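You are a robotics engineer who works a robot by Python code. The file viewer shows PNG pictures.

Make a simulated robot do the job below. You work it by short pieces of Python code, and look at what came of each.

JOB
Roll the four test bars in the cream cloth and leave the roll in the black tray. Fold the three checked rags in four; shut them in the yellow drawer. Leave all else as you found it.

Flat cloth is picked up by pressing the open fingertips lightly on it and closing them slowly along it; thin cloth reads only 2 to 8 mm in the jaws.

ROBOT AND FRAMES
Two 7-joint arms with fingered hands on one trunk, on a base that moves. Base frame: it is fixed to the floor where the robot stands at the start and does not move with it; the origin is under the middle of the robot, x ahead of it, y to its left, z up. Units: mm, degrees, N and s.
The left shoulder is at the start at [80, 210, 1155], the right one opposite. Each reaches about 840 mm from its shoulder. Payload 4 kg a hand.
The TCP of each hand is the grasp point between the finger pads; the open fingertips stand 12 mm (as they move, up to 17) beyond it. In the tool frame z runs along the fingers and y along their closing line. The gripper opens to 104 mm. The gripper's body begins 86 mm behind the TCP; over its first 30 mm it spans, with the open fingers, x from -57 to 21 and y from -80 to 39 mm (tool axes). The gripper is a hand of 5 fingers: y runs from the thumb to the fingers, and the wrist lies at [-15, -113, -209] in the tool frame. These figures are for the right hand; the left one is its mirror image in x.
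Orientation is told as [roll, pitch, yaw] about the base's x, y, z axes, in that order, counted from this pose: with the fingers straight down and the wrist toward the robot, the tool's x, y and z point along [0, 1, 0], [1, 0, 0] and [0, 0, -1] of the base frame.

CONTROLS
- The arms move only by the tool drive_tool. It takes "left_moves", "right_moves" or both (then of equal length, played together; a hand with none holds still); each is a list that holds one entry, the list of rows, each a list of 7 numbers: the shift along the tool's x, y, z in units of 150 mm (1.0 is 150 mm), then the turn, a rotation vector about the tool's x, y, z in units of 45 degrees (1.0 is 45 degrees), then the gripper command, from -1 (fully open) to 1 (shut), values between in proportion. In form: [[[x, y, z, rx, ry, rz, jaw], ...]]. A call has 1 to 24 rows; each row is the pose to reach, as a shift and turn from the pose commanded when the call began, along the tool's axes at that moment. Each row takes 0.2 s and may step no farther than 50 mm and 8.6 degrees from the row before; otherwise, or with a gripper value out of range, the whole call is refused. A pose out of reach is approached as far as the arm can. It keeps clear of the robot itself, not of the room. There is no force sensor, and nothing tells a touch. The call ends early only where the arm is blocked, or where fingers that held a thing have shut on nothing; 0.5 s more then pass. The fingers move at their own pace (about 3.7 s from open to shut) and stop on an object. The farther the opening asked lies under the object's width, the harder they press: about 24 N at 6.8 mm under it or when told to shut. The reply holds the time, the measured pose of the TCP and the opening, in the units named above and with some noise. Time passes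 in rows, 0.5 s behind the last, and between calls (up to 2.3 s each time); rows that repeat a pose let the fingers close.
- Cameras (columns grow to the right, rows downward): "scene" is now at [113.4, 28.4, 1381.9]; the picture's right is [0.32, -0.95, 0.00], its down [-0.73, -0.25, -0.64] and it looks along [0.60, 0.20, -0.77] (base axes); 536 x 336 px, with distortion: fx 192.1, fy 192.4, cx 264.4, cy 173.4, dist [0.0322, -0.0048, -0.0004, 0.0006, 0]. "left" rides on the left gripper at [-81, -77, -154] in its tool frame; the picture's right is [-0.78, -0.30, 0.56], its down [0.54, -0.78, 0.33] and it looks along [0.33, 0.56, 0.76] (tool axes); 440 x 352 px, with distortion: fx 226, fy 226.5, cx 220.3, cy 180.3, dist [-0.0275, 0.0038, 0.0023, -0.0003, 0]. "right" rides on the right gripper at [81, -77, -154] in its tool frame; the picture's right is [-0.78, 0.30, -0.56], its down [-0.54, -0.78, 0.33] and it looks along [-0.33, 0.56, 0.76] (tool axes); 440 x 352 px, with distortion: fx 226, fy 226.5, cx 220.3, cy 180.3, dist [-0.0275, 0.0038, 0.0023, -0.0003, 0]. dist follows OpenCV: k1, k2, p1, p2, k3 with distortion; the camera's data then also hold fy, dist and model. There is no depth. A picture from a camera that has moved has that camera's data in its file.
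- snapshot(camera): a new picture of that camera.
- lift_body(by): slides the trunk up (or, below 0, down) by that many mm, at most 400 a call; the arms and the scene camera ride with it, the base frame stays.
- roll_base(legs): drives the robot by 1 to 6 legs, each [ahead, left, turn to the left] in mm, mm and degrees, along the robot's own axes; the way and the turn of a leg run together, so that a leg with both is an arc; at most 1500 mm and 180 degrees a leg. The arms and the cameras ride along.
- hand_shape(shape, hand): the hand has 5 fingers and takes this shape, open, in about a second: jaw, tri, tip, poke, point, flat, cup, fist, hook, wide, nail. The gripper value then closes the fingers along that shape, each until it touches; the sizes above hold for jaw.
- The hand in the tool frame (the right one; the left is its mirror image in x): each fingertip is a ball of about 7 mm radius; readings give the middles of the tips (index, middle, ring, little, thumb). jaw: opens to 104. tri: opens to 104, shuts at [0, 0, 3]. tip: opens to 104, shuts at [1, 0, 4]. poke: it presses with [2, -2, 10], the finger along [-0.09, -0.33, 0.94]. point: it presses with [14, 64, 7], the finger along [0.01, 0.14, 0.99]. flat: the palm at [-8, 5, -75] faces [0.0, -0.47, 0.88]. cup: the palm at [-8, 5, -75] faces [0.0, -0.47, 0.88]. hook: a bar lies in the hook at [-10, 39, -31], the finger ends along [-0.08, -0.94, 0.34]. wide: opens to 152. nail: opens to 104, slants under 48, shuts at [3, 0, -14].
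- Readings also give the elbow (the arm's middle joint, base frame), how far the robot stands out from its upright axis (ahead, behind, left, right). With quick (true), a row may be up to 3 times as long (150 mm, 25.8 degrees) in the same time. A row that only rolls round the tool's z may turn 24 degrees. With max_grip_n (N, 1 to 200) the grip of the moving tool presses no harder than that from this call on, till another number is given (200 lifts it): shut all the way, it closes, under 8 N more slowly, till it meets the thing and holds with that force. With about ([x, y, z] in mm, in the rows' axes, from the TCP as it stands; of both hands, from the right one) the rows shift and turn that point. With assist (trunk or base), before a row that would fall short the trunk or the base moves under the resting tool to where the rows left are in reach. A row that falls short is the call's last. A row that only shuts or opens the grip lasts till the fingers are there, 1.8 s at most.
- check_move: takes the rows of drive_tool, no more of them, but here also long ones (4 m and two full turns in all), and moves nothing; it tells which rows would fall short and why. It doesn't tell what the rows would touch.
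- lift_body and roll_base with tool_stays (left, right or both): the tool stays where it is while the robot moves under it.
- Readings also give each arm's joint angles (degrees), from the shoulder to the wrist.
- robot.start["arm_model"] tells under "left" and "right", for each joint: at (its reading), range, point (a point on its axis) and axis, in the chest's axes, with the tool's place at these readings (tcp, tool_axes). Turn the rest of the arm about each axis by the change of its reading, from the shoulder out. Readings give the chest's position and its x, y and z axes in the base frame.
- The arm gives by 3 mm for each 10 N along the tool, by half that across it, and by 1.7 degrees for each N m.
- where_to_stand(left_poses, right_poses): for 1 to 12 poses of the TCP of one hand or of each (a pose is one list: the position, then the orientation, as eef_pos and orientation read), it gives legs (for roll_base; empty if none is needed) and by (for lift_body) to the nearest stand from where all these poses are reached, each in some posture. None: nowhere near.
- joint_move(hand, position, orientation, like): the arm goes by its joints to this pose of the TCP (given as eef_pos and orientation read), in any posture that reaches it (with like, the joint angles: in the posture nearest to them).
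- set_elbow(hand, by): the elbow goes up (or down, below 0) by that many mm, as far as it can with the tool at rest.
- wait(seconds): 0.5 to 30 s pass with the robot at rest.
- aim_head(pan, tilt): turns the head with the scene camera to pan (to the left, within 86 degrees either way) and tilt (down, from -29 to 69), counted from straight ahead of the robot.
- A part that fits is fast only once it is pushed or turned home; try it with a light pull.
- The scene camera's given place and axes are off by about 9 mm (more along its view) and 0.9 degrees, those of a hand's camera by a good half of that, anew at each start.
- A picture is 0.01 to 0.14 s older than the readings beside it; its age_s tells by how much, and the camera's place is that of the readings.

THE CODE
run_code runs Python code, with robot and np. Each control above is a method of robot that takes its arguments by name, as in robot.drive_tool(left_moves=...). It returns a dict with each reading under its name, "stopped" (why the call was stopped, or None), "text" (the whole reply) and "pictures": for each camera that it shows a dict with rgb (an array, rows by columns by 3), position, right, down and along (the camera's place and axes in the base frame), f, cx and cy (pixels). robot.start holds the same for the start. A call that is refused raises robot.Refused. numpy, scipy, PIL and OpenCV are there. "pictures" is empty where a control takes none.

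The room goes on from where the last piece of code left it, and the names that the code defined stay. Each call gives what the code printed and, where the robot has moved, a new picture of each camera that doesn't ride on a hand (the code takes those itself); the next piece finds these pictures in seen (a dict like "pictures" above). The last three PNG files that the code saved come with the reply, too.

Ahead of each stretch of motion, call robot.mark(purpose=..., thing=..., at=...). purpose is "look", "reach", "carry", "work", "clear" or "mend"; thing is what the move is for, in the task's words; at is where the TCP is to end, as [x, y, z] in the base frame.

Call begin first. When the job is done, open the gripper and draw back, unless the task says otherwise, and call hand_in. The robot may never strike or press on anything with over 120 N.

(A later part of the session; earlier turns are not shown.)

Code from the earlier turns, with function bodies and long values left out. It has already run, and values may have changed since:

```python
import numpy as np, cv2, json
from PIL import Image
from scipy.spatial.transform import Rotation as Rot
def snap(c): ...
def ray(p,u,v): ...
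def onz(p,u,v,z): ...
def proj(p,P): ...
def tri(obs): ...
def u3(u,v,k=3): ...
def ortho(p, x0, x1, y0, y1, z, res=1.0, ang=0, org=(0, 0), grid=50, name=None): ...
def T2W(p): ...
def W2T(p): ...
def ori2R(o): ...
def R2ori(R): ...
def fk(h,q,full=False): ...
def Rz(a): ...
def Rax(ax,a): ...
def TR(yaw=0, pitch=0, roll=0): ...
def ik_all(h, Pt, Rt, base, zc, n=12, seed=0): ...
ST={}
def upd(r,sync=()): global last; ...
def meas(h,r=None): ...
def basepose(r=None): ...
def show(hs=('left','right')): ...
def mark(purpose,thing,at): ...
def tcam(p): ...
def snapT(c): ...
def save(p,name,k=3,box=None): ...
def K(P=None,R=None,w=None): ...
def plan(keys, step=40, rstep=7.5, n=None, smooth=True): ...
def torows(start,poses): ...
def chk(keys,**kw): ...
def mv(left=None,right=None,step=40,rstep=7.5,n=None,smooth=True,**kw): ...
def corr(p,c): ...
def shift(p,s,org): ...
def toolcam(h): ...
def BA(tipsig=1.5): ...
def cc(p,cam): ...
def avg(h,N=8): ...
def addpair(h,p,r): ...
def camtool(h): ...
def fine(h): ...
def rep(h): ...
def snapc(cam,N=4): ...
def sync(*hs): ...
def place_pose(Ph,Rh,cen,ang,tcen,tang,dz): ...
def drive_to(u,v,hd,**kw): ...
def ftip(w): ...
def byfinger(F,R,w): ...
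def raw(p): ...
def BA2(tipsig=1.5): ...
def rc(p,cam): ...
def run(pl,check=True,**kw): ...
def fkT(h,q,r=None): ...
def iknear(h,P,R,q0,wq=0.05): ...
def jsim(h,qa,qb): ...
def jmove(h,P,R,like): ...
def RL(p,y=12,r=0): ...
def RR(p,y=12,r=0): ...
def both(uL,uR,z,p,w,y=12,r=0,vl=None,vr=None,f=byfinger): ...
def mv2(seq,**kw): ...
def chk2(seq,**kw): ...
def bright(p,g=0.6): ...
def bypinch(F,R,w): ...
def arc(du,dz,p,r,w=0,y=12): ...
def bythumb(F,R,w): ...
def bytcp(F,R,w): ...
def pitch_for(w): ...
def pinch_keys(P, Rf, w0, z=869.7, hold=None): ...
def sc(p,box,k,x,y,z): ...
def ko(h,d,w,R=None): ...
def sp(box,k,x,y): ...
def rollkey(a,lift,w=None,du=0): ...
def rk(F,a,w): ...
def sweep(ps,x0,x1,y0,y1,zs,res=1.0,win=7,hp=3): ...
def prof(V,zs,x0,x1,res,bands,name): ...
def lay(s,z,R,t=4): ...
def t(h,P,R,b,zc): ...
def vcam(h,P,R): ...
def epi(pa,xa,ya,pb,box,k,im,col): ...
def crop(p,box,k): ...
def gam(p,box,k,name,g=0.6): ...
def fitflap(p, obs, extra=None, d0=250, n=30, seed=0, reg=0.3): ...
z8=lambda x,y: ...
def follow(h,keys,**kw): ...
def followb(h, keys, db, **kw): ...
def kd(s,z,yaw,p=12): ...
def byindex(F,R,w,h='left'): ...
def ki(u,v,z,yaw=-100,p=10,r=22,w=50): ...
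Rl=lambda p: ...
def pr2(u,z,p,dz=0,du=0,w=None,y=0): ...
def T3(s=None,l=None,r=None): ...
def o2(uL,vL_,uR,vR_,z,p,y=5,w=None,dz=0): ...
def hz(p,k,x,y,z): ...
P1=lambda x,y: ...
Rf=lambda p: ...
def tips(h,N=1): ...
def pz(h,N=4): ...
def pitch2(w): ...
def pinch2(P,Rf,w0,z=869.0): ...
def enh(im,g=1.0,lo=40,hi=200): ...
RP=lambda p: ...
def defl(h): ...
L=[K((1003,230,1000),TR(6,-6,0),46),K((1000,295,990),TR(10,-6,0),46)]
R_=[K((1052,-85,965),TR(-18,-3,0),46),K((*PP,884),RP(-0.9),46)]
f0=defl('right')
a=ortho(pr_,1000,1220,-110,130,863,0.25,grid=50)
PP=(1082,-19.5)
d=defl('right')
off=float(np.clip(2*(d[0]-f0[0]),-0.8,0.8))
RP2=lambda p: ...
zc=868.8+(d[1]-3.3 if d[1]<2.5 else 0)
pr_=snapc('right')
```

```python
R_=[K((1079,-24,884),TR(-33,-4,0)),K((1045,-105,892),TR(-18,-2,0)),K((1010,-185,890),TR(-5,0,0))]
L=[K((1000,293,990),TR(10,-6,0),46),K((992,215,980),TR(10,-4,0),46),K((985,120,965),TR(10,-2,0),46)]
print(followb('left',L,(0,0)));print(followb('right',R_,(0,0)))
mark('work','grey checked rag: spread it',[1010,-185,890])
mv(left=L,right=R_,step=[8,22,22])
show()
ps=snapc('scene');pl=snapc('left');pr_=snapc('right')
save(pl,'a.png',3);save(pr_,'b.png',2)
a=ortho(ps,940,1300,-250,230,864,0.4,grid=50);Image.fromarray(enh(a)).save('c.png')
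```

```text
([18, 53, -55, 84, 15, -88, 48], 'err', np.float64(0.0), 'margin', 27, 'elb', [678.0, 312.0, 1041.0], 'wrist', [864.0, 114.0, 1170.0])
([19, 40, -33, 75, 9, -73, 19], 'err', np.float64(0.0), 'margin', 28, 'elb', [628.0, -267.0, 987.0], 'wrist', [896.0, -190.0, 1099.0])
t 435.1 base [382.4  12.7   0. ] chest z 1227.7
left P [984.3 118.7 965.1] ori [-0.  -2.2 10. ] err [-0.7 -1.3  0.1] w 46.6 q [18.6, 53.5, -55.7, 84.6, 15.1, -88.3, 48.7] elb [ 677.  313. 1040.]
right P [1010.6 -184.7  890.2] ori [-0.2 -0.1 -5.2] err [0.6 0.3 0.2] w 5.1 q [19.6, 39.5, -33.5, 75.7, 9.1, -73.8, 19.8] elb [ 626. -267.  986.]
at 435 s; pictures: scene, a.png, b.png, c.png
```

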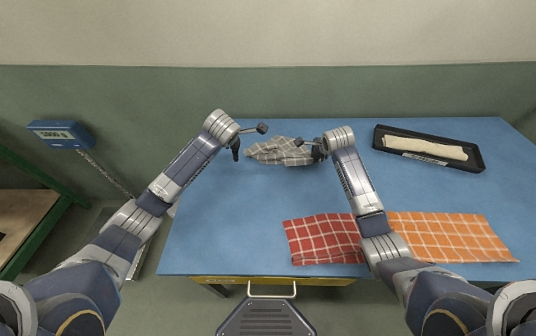

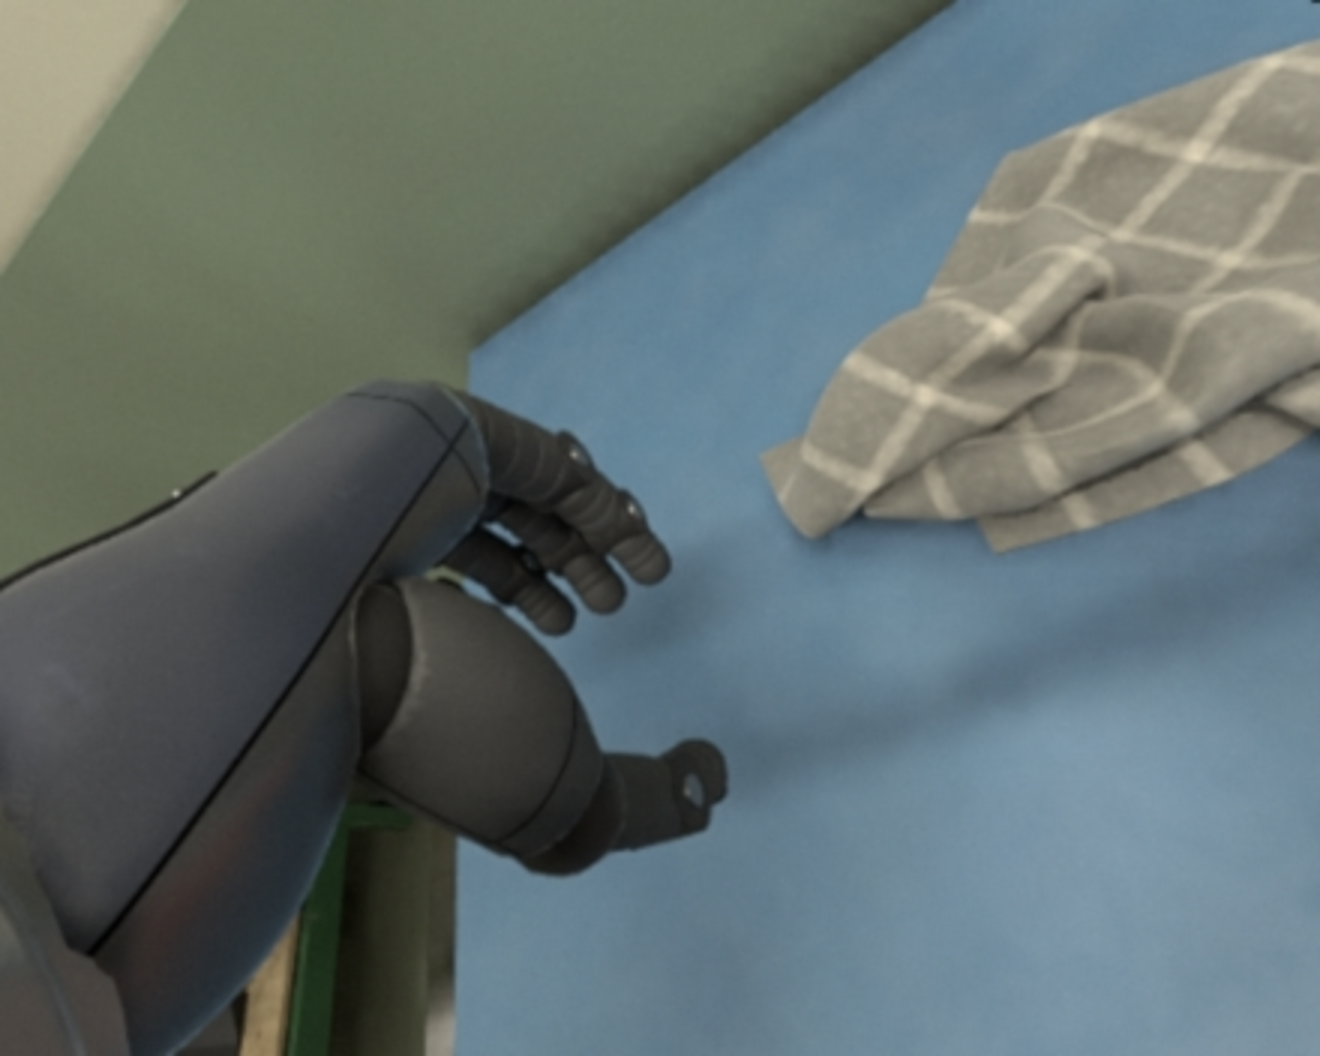

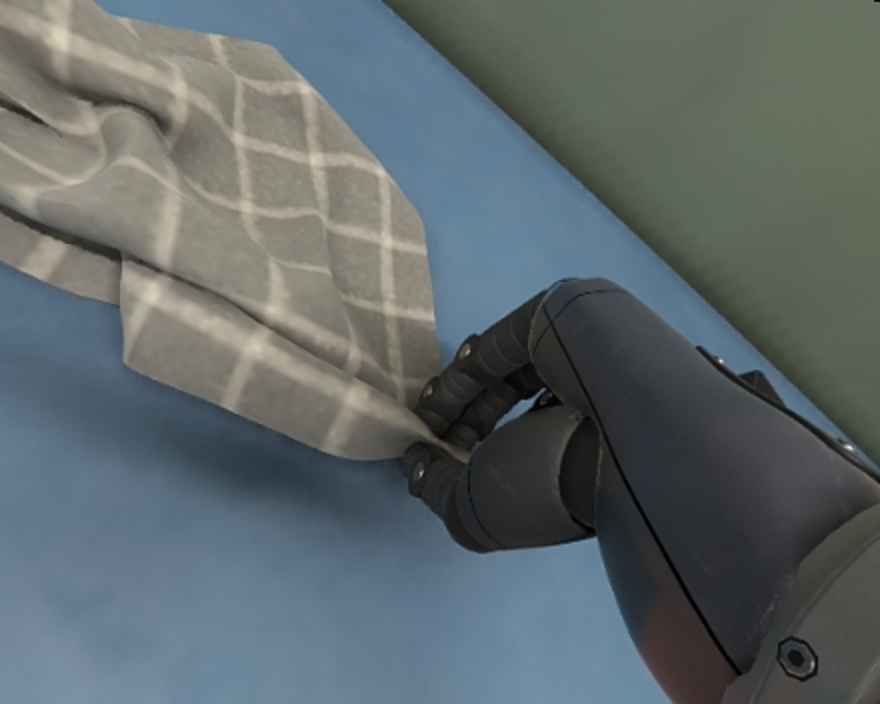

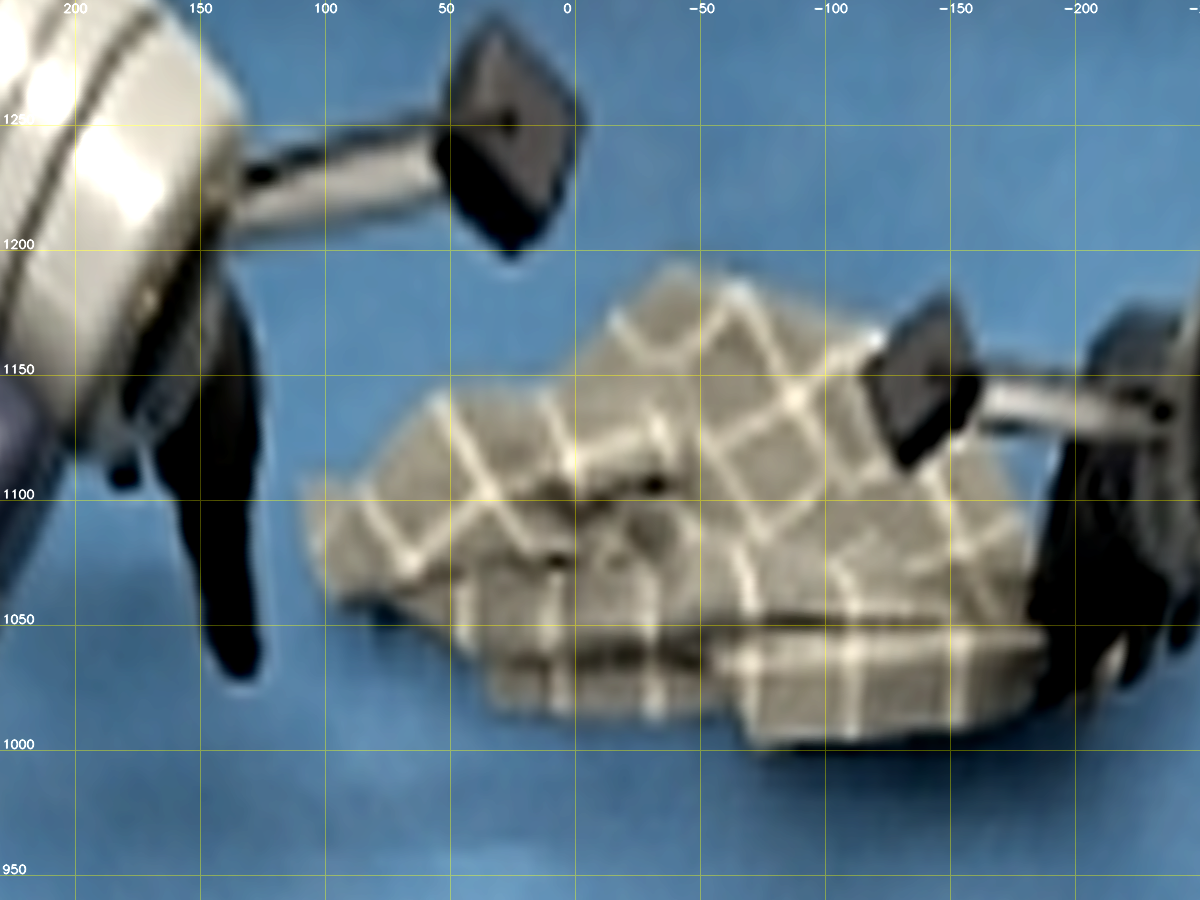

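```python
pl=snapc('left',8);pr_=snapc('right',8)
Image.fromarray(enh(crop(pl,(245,60,440,200),7),1,50,210)).save('a.png')
Image.fromarray(enh(crop(pr_,(0,0,230,240),5),1,40,200)).save('b.png')
a=ortho(pl,980,1220,-120,140,864,0.22,grid=50);Image.fromarray(enh(a,1,50,210)).save('c.png')
```

```text
at 435 s; pictures: a.png, b.png, c.png
```

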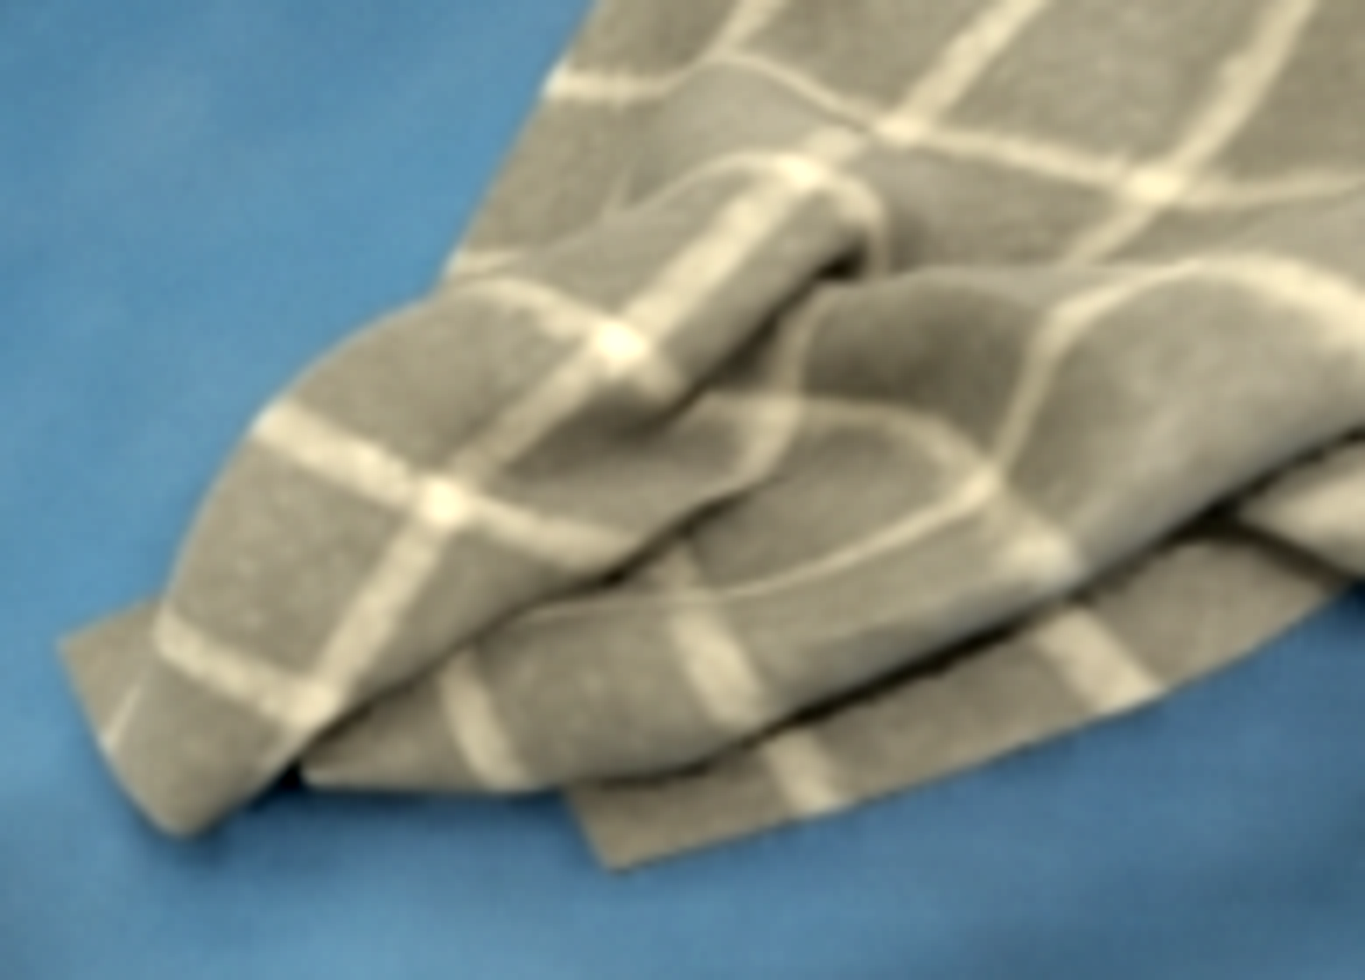

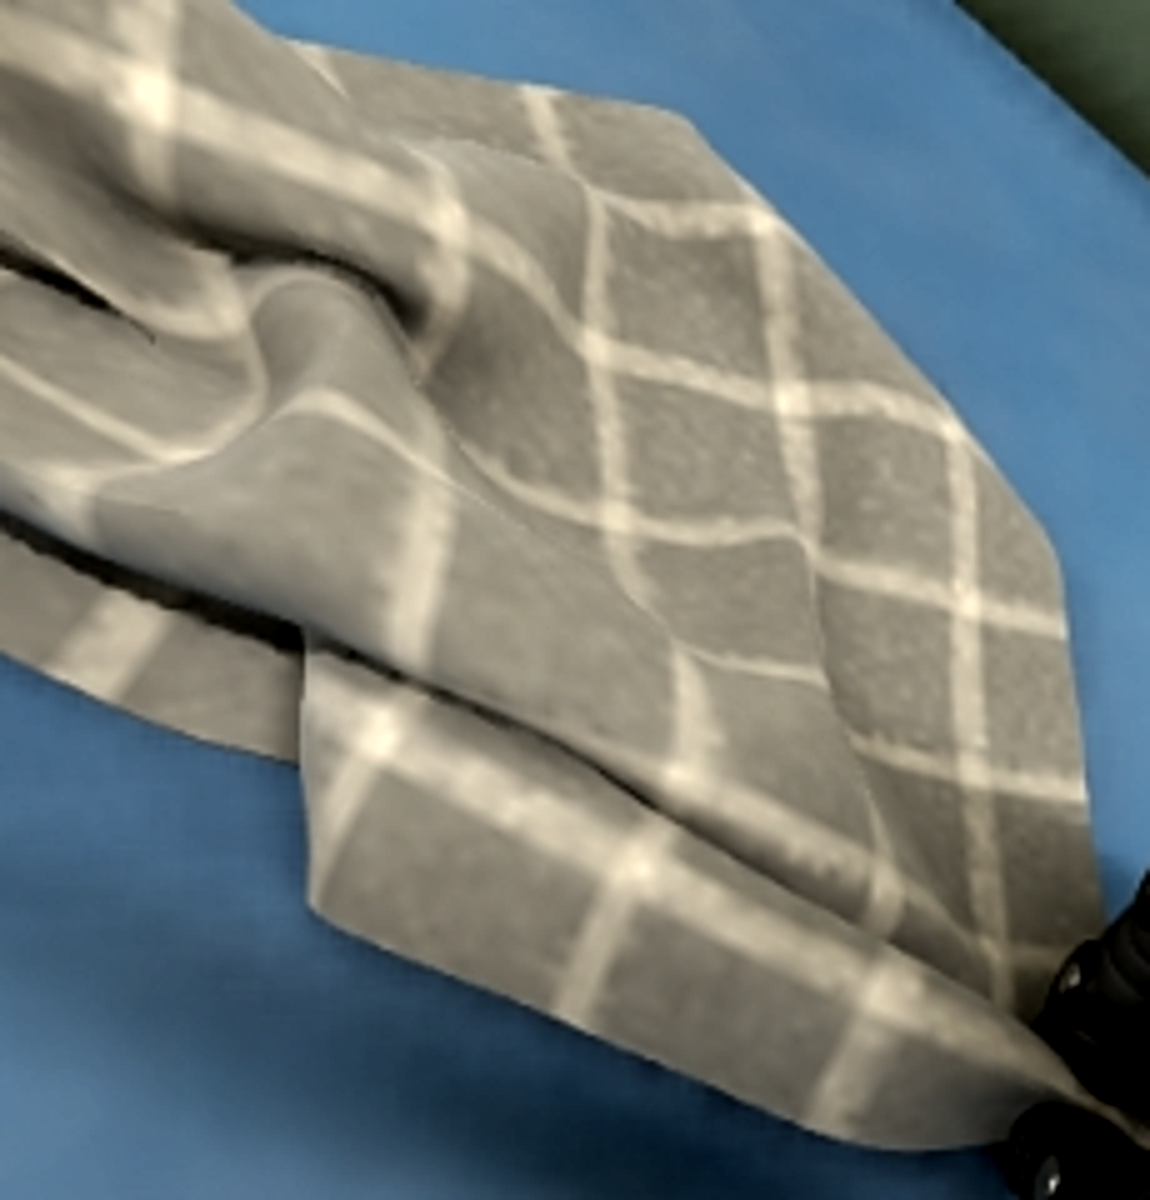

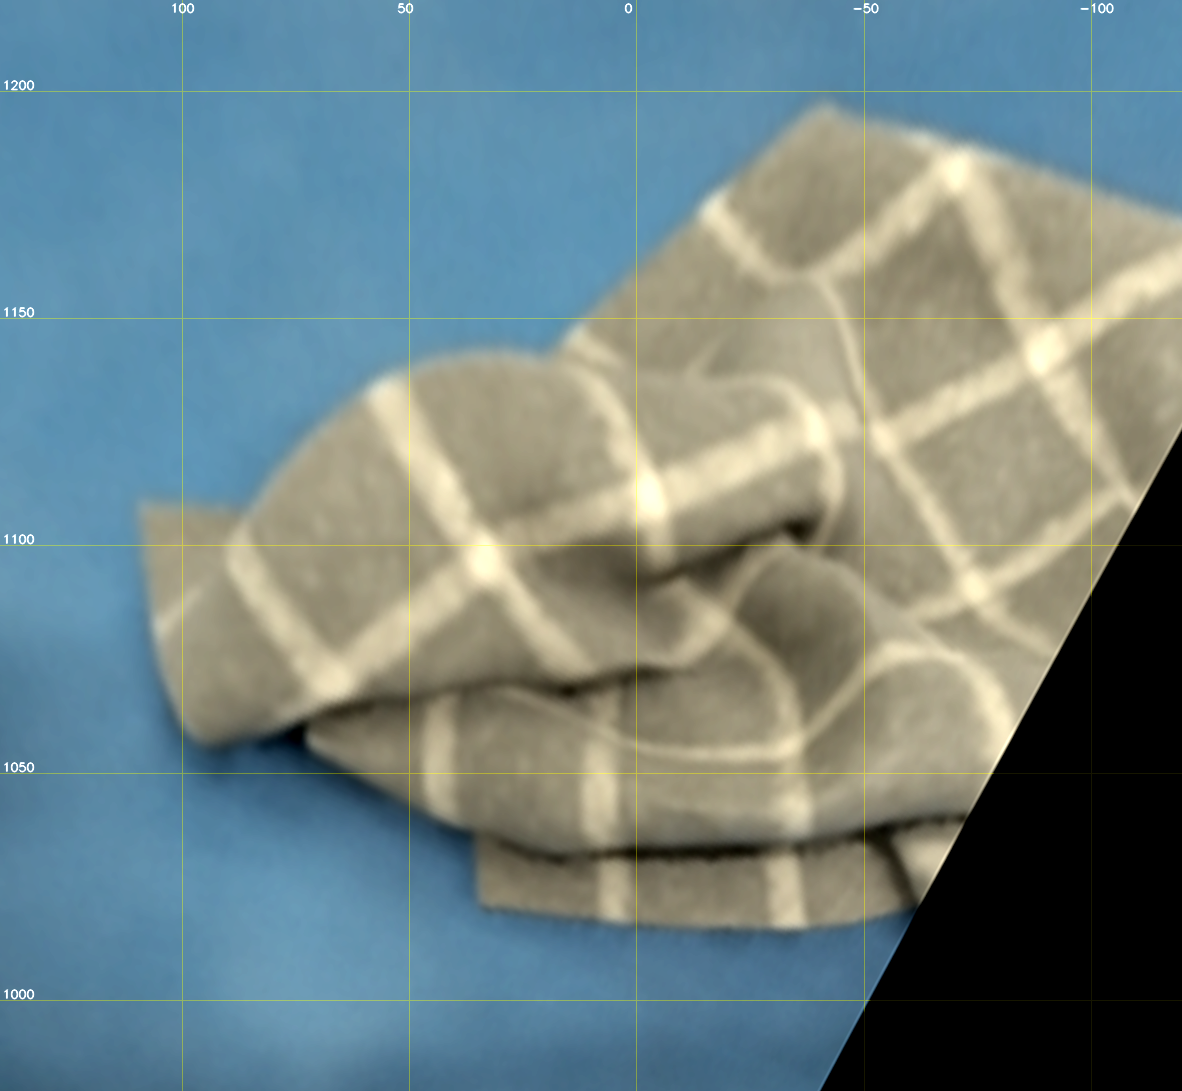

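```python
RQ=lambda p:TR(-4,p,0)
L=[K((995,40,915),TR(2,-4,0),20),K((1003,8,880),RQ(-4),6),K((1008,7,874.6),RQ(-4),5),K((1034,5.5,874.4),RQ(-4),5)]
print(followb('left',L,(0,0)))
# clearance between the hand cameras
cl=np.array([1034,5.5,874.4])+RQ(-4)@np.array([-81,-77,-154]);cr=ST['right'][0]+ST['right'][1]@np.array([81,-77,-154]);print(cl.round(),cr.round(),np.linalg.norm(cl-cr).round())
```

```text
([2, 55, -59, 57, 16, -62, 46], 'err', np.float64(0.0), 'margin', 31, 'elb', [701.0, 246.0, 1048.0], 'wrist', [908.0, 29.0, 1075.0])
[ 941.  -69. 1023.] [ 940.  -98. 1044.] 36.0
at 435 s; pictures: none, as the robot has not moved
```

```python
RQ=lambda p:TR(-7,p,0)
L=[K((995,45,915),TR(0,-4,0),20),K((1003,11,880),RQ(-4),6),K((1008,9,874.6),RQ(-4),5),K((1034,6,874.4),RQ(-4),5)]
R_=[K((1010,-185,897),TR(6,0,0)),K((1010,-185,902),TR(11,0,0)),K(),K()]
cl=L[-1][0]+RQ(-4)@np.array([-81,-77,-154]);cr=R_[1][0]+R_[1][1]@np.array([81,-77,-154]);print(cl.round(),cr.round(),np.linalg.norm(cl-cr).round())
mark('reach','grey checked rag: near left corner',[1034,6,874])
mv(left=L,right=R_,step=[22,14,5,7],n=[5,3,1,4])
rep('left')
pl=snapc('left',6);pr_=snapc('right')
Image.fromarray(enh(crop(pl,(130,100,370,300),5),1,30,190)).save('a.png');save(pr_,'b.png',2)
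```

```text
[ 937.  -64. 1023.] [ 919. -120. 1056.] 68.0
left P [1033.9    4.2  875.3] err [-0.1 -1.8  0.9] roterr [0.2 0.1 0. ] w 6.4 tipz [872.8 872.7 876.1 888.  871.6] tips [[-5, 11, 3], [11, 10, 3], [28, 9, 0], [43, 12, -12], [0, -10, 3]] chest 1228.4 t 438.5
at 438 s; pictures: scene, a.png, b.png
```

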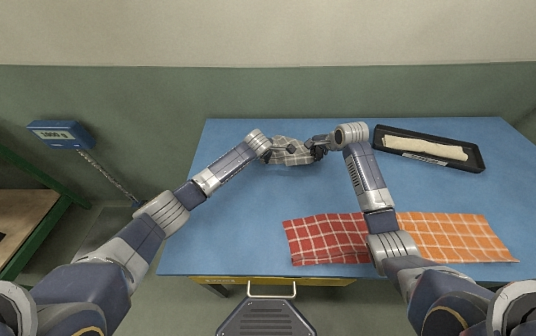

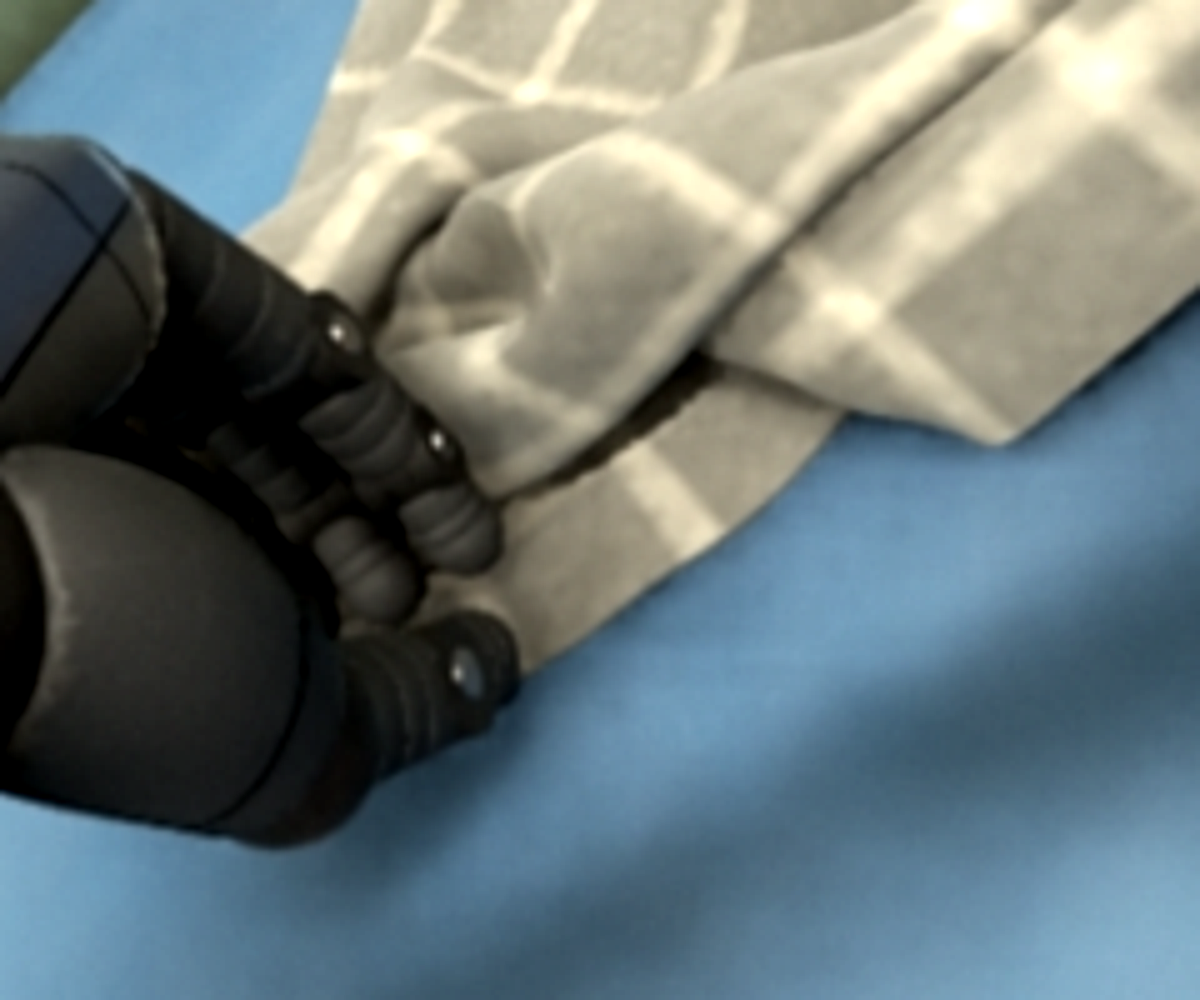

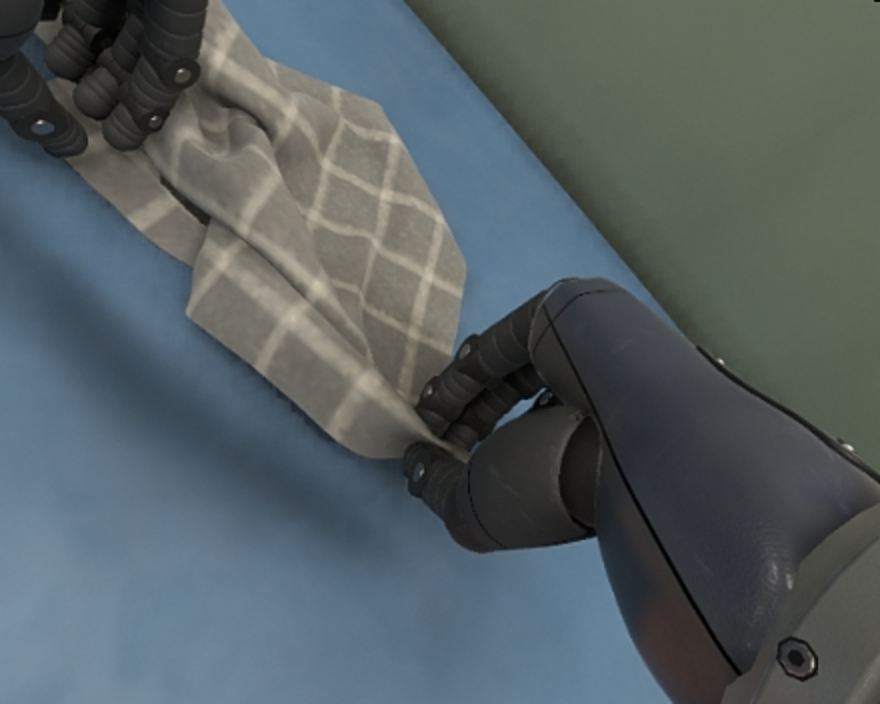

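```python
bx=(130,100,370,300)
print([onz(pl,*sp(bx,5,x,y),863).round(0).tolist() for x,y in[(530,672),(620,612),(715,545),(840,415),(622,455),(520,495)]])
print([hz(pr_,2,*q,863).tolist() for q in[(48,85),(68,158),(135,225)]])
P,R,T=rep('left');print((P+T@R.T).round(1))
```

```text
[[1020.0, 1.0, 863.0], [1019.0, -17.0, 863.0], [1018.0, -35.0, 863.0], [1023.0, -62.0, 863.0], [1041.0, -31.0, 863.0], [1048.0, -12.0, 863.0]]
[[1039.0, 33.0, 863.0], [1020.0, 2.0, 863.0], [1018.0, -34.0, 863.0]]
left P [1033.9    4.2  875.3] err [-0.1 -1.8  0.9] roterr [0.2 0.1 0. ] w 6.4 tipz [872.8 872.7 876.1 888.  871.6] tips [[-5, 11, 3], [11, 10, 3], [28, 9, 0], [43, 12, -12], [0, -10, 3]] chest 1228.4 t 438.5
[[1044.    -2.3  872.8]
 [1045.2   13.7  872.7]
 [1046.4   31.   876.1]
 [1050.    45.7  888. ]
 [1024.1    5.   871.6]]
at 438 s; pictures: none, as the robot has not moved
```

```python
F=np.array([1026,6.5,866.2])
L=[K(bythumb(F+[0,0,3],RQ(-8),6),RQ(-8),5),K(bythumb(F,RQ(-8),6),RQ(-8),5)]
for w,p in[(14,-6.5),(22,-5.3),(30,-4.3),(36,-3.6),(42,-3.1)]: L.append(K(bythumb(F,RQ(p),w),RQ(p),w))
L.append(K())
print([k[0].round(1) for k in L[:-1]])
mv(left=L,n=[1,1,2,2,2,1,1,1],smooth=False)
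P,R,T=rep('left');print((P+T@R.T).round(1),defl('left'))
pl=snapc('left',6);pr_=snapc('right')
Image.fromarray(enh(crop(pl,(130,100,370,300),5),1,30,190)).save('a.png');Image.fromarray(enh(crop(pr_,(0,0,160,160),6),1,20,190)).save('b.png')
```

```text
[array([1035.6,    5.3,  874.3]), array([1035.6,    5.3,  871.3]), array([1039.7,    4.8,  871.5]), array([1043.7,    4.3,  871.6]), array([1047.8,    3.8,  871.6]), array([1050.8,    3.5,  871.5]), array([1053.8,    3.1,  871.4])]
left P [1054.2    1.2  873. ] err [ 0.3 -1.9  1.5] roterr [-0.3 -0.1 -0.1] w 33.0 tipz [870.7 871.6 874.6 886.3 870.9] tips [[-5, 20, 3], [11, 23, 3], [28, 22, 0], [43, 24, -12], [-1, -16, 1]] chest 1228.3 t 441.3
[[1073.5   -6.5  870.7]
 [1078.9    9.1  871.6]
 [1079.4   26.2  874.6]
 [1082.9   41.1  886.3]
 [1038.3    1.8  870.9]] (-0.16, 1.52)
at 442 s; pictures: scene, a.png, b.png
```

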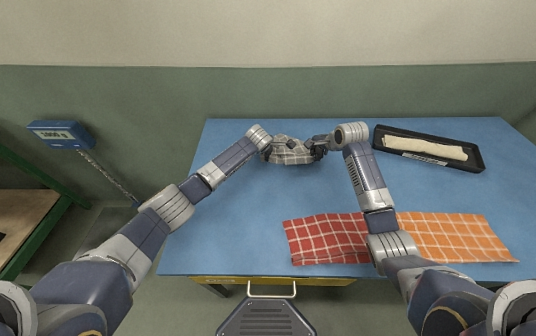

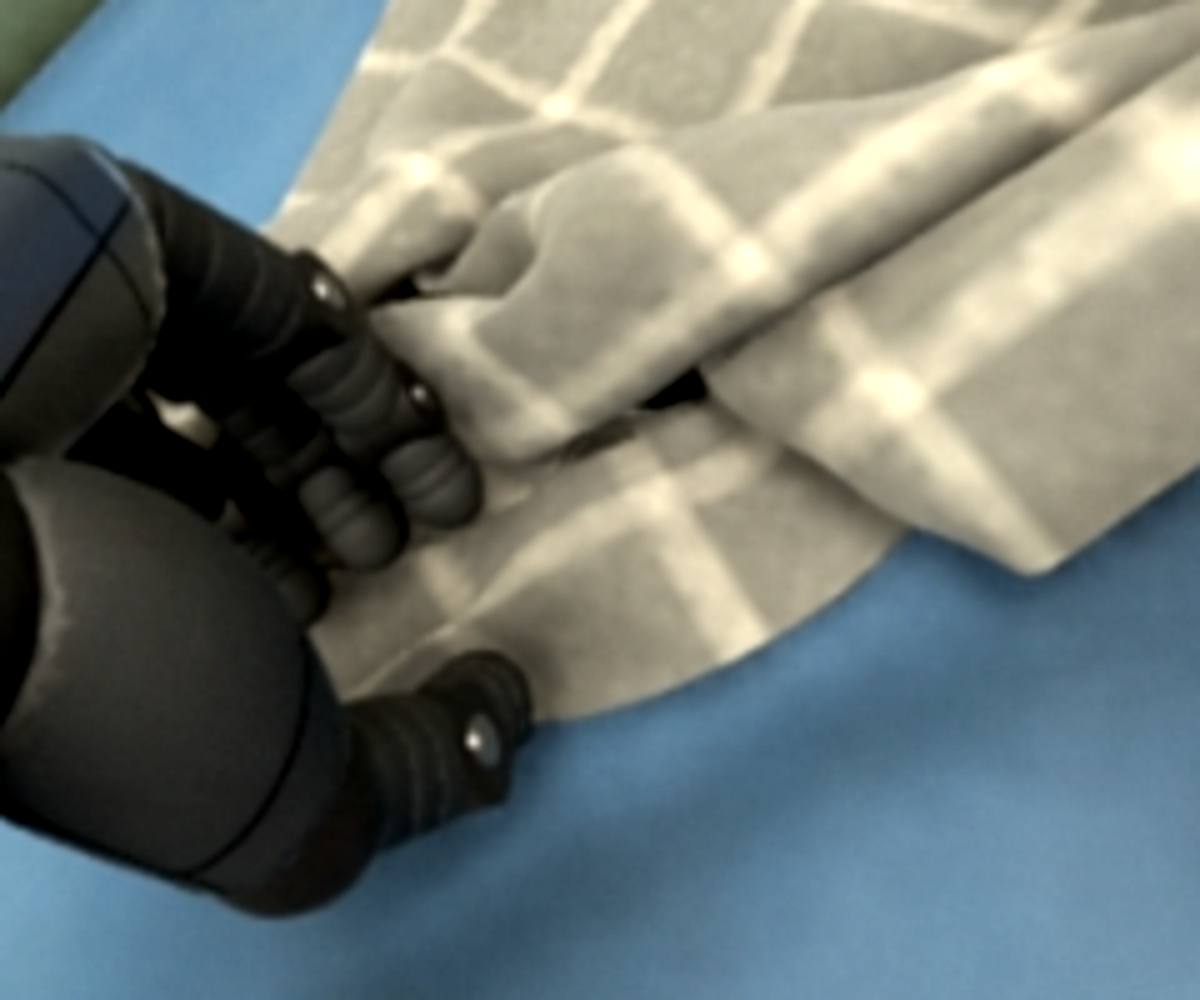

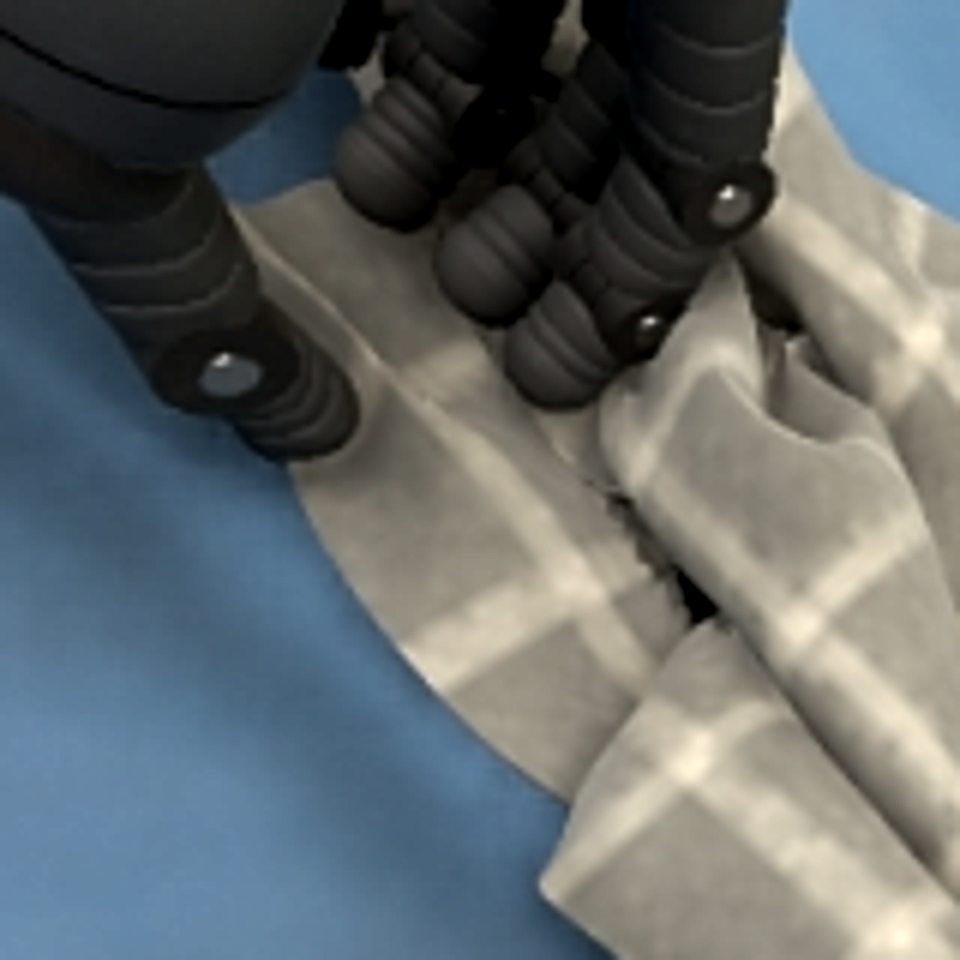

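```python
PQ=(1054,3)
L=[K((*PQ,869.0),RQ(-1.3),34)]+pinch2(PQ,RQ,34,869.0)
mv(left=L,smooth=False,max_grip_n=12)
rep('left')
pl=snapc('left',6);pr_=snapc('right')
Image.fromarray(enh(crop(pl,(130,100,370,300),5),1,30,190)).save('a.png');Image.fromarray(enh(crop(pr_,(0,0,160,160),6),1,20,190)).save('b.png')
```

```text
left P [1.0553e+03 5.0000e-01 8.7250e+02] err [ 1.3 -2.5  4. ] roterr [-0.2 -0.3 -0.2] w 9.2 tipz [870.4 870.9 871.3 884.8 872.5] tips [[-6, 10, 3], [11, 10, 2], [28, 6, 2], [44, 9, -12], [-1, -5, 0]] chest 1228.5 t 444.3
at 444 s; pictures: scene, a.png, b.png
```

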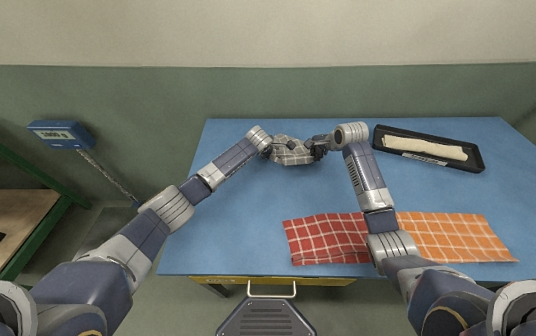

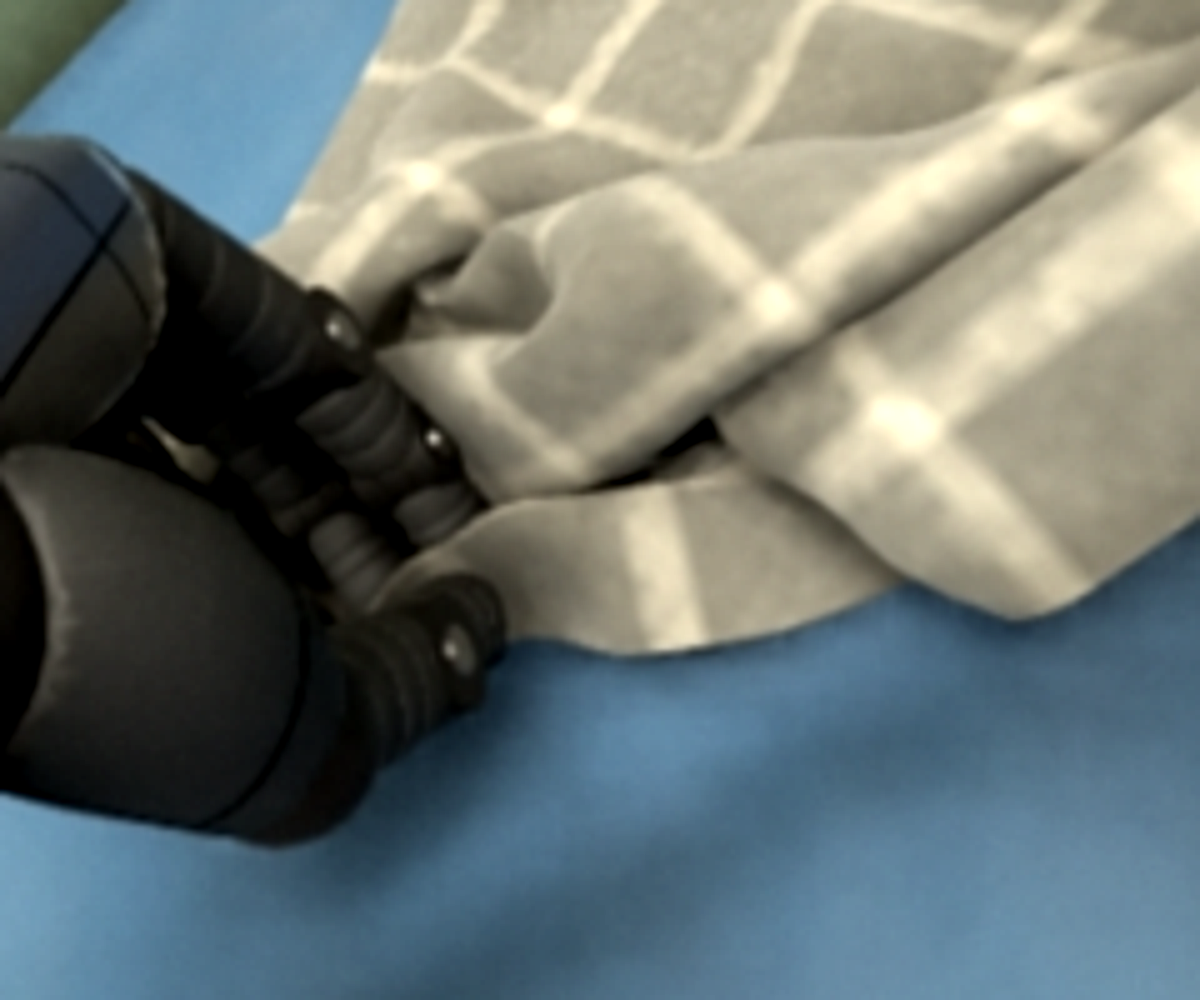

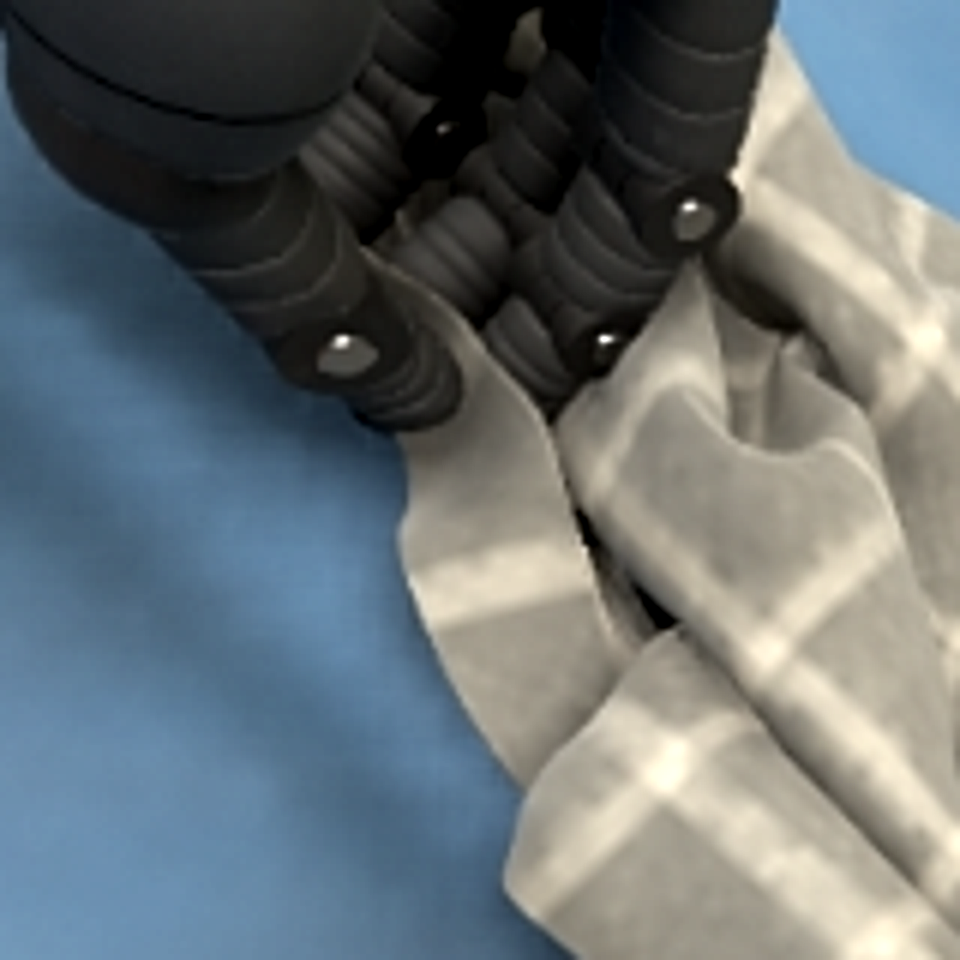

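```python
L=[K((1050,6,890),RQ(-4)),K((1012,52,960),TR(-4,-6,0)),K((965,100,1070),TR(-2,-14,0)),K((930,130,1180),TR(0,-22,0))]
R_=[K((1010,-184,908),TR(10,-1,0)),K((992,-175,962),TR(6,-6,0)),K((960,-131,1070),TR(3,-14,0)),K((930,-102,1180),TR(0,-22,0))]
print([round(np.linalg.norm(a[0]-b_[0])) for a,b_ in zip(L,R_)])
print(followb('left',L,(0,0)));print(followb('right',R_,(0,0)))
mark('work','grey checked rag: spread it',[930,-102,1180])
mv(left=L,right=R_,step=[10,24,30,30])
show()
ps=snapc('scene');pl=snapc('left');pr_=snapc('right')
gam(ps,(170,50,370,200),7,'a.png',0.8);save(pl,'b.png',2);save(pr_,'c.png',2)
```

```text
[195, 228, 231, 232]
([23, 69, -45, 110, 22, -102, 41], 'err', np.float64(0.0), 'margin', 13, 'elb', [708.0, 341.0, 1106.0], 'wrist', [747.0, 145.0, 1331.0])
([10, 61, -31, 110, 9, -107, 28], 'err', np.float64(0.0), 'margin', 8, 'elb', [710.0, -252.0, 1066.0], 'wrist', [746.0, -117.0, 1332.0])
t 448.0 base [382.4  12.7   0. ] chest z 1229.0
left P [ 929.6  129.8 1180.8] ori [  0.1 -21.9   0.1] err [-0.4 -0.2  0.8] w 4.2 q [23.2, 69.9, -46.2, 110.1, 23.4, -102.9, 42.7] elb [ 709.  345. 1113.]
right P [ 930.4 -101.  1180.7] ori [ -0.1 -21.8   0.1] err [0.4 1.  0.7] w 5.1 q [10.5, 60.9, -30.7, 109.9, 9.2, -107.2, 28.4] elb [ 709. -253. 1068.]
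at 451 s; pictures: scene, a.png, b.png, c.png
```

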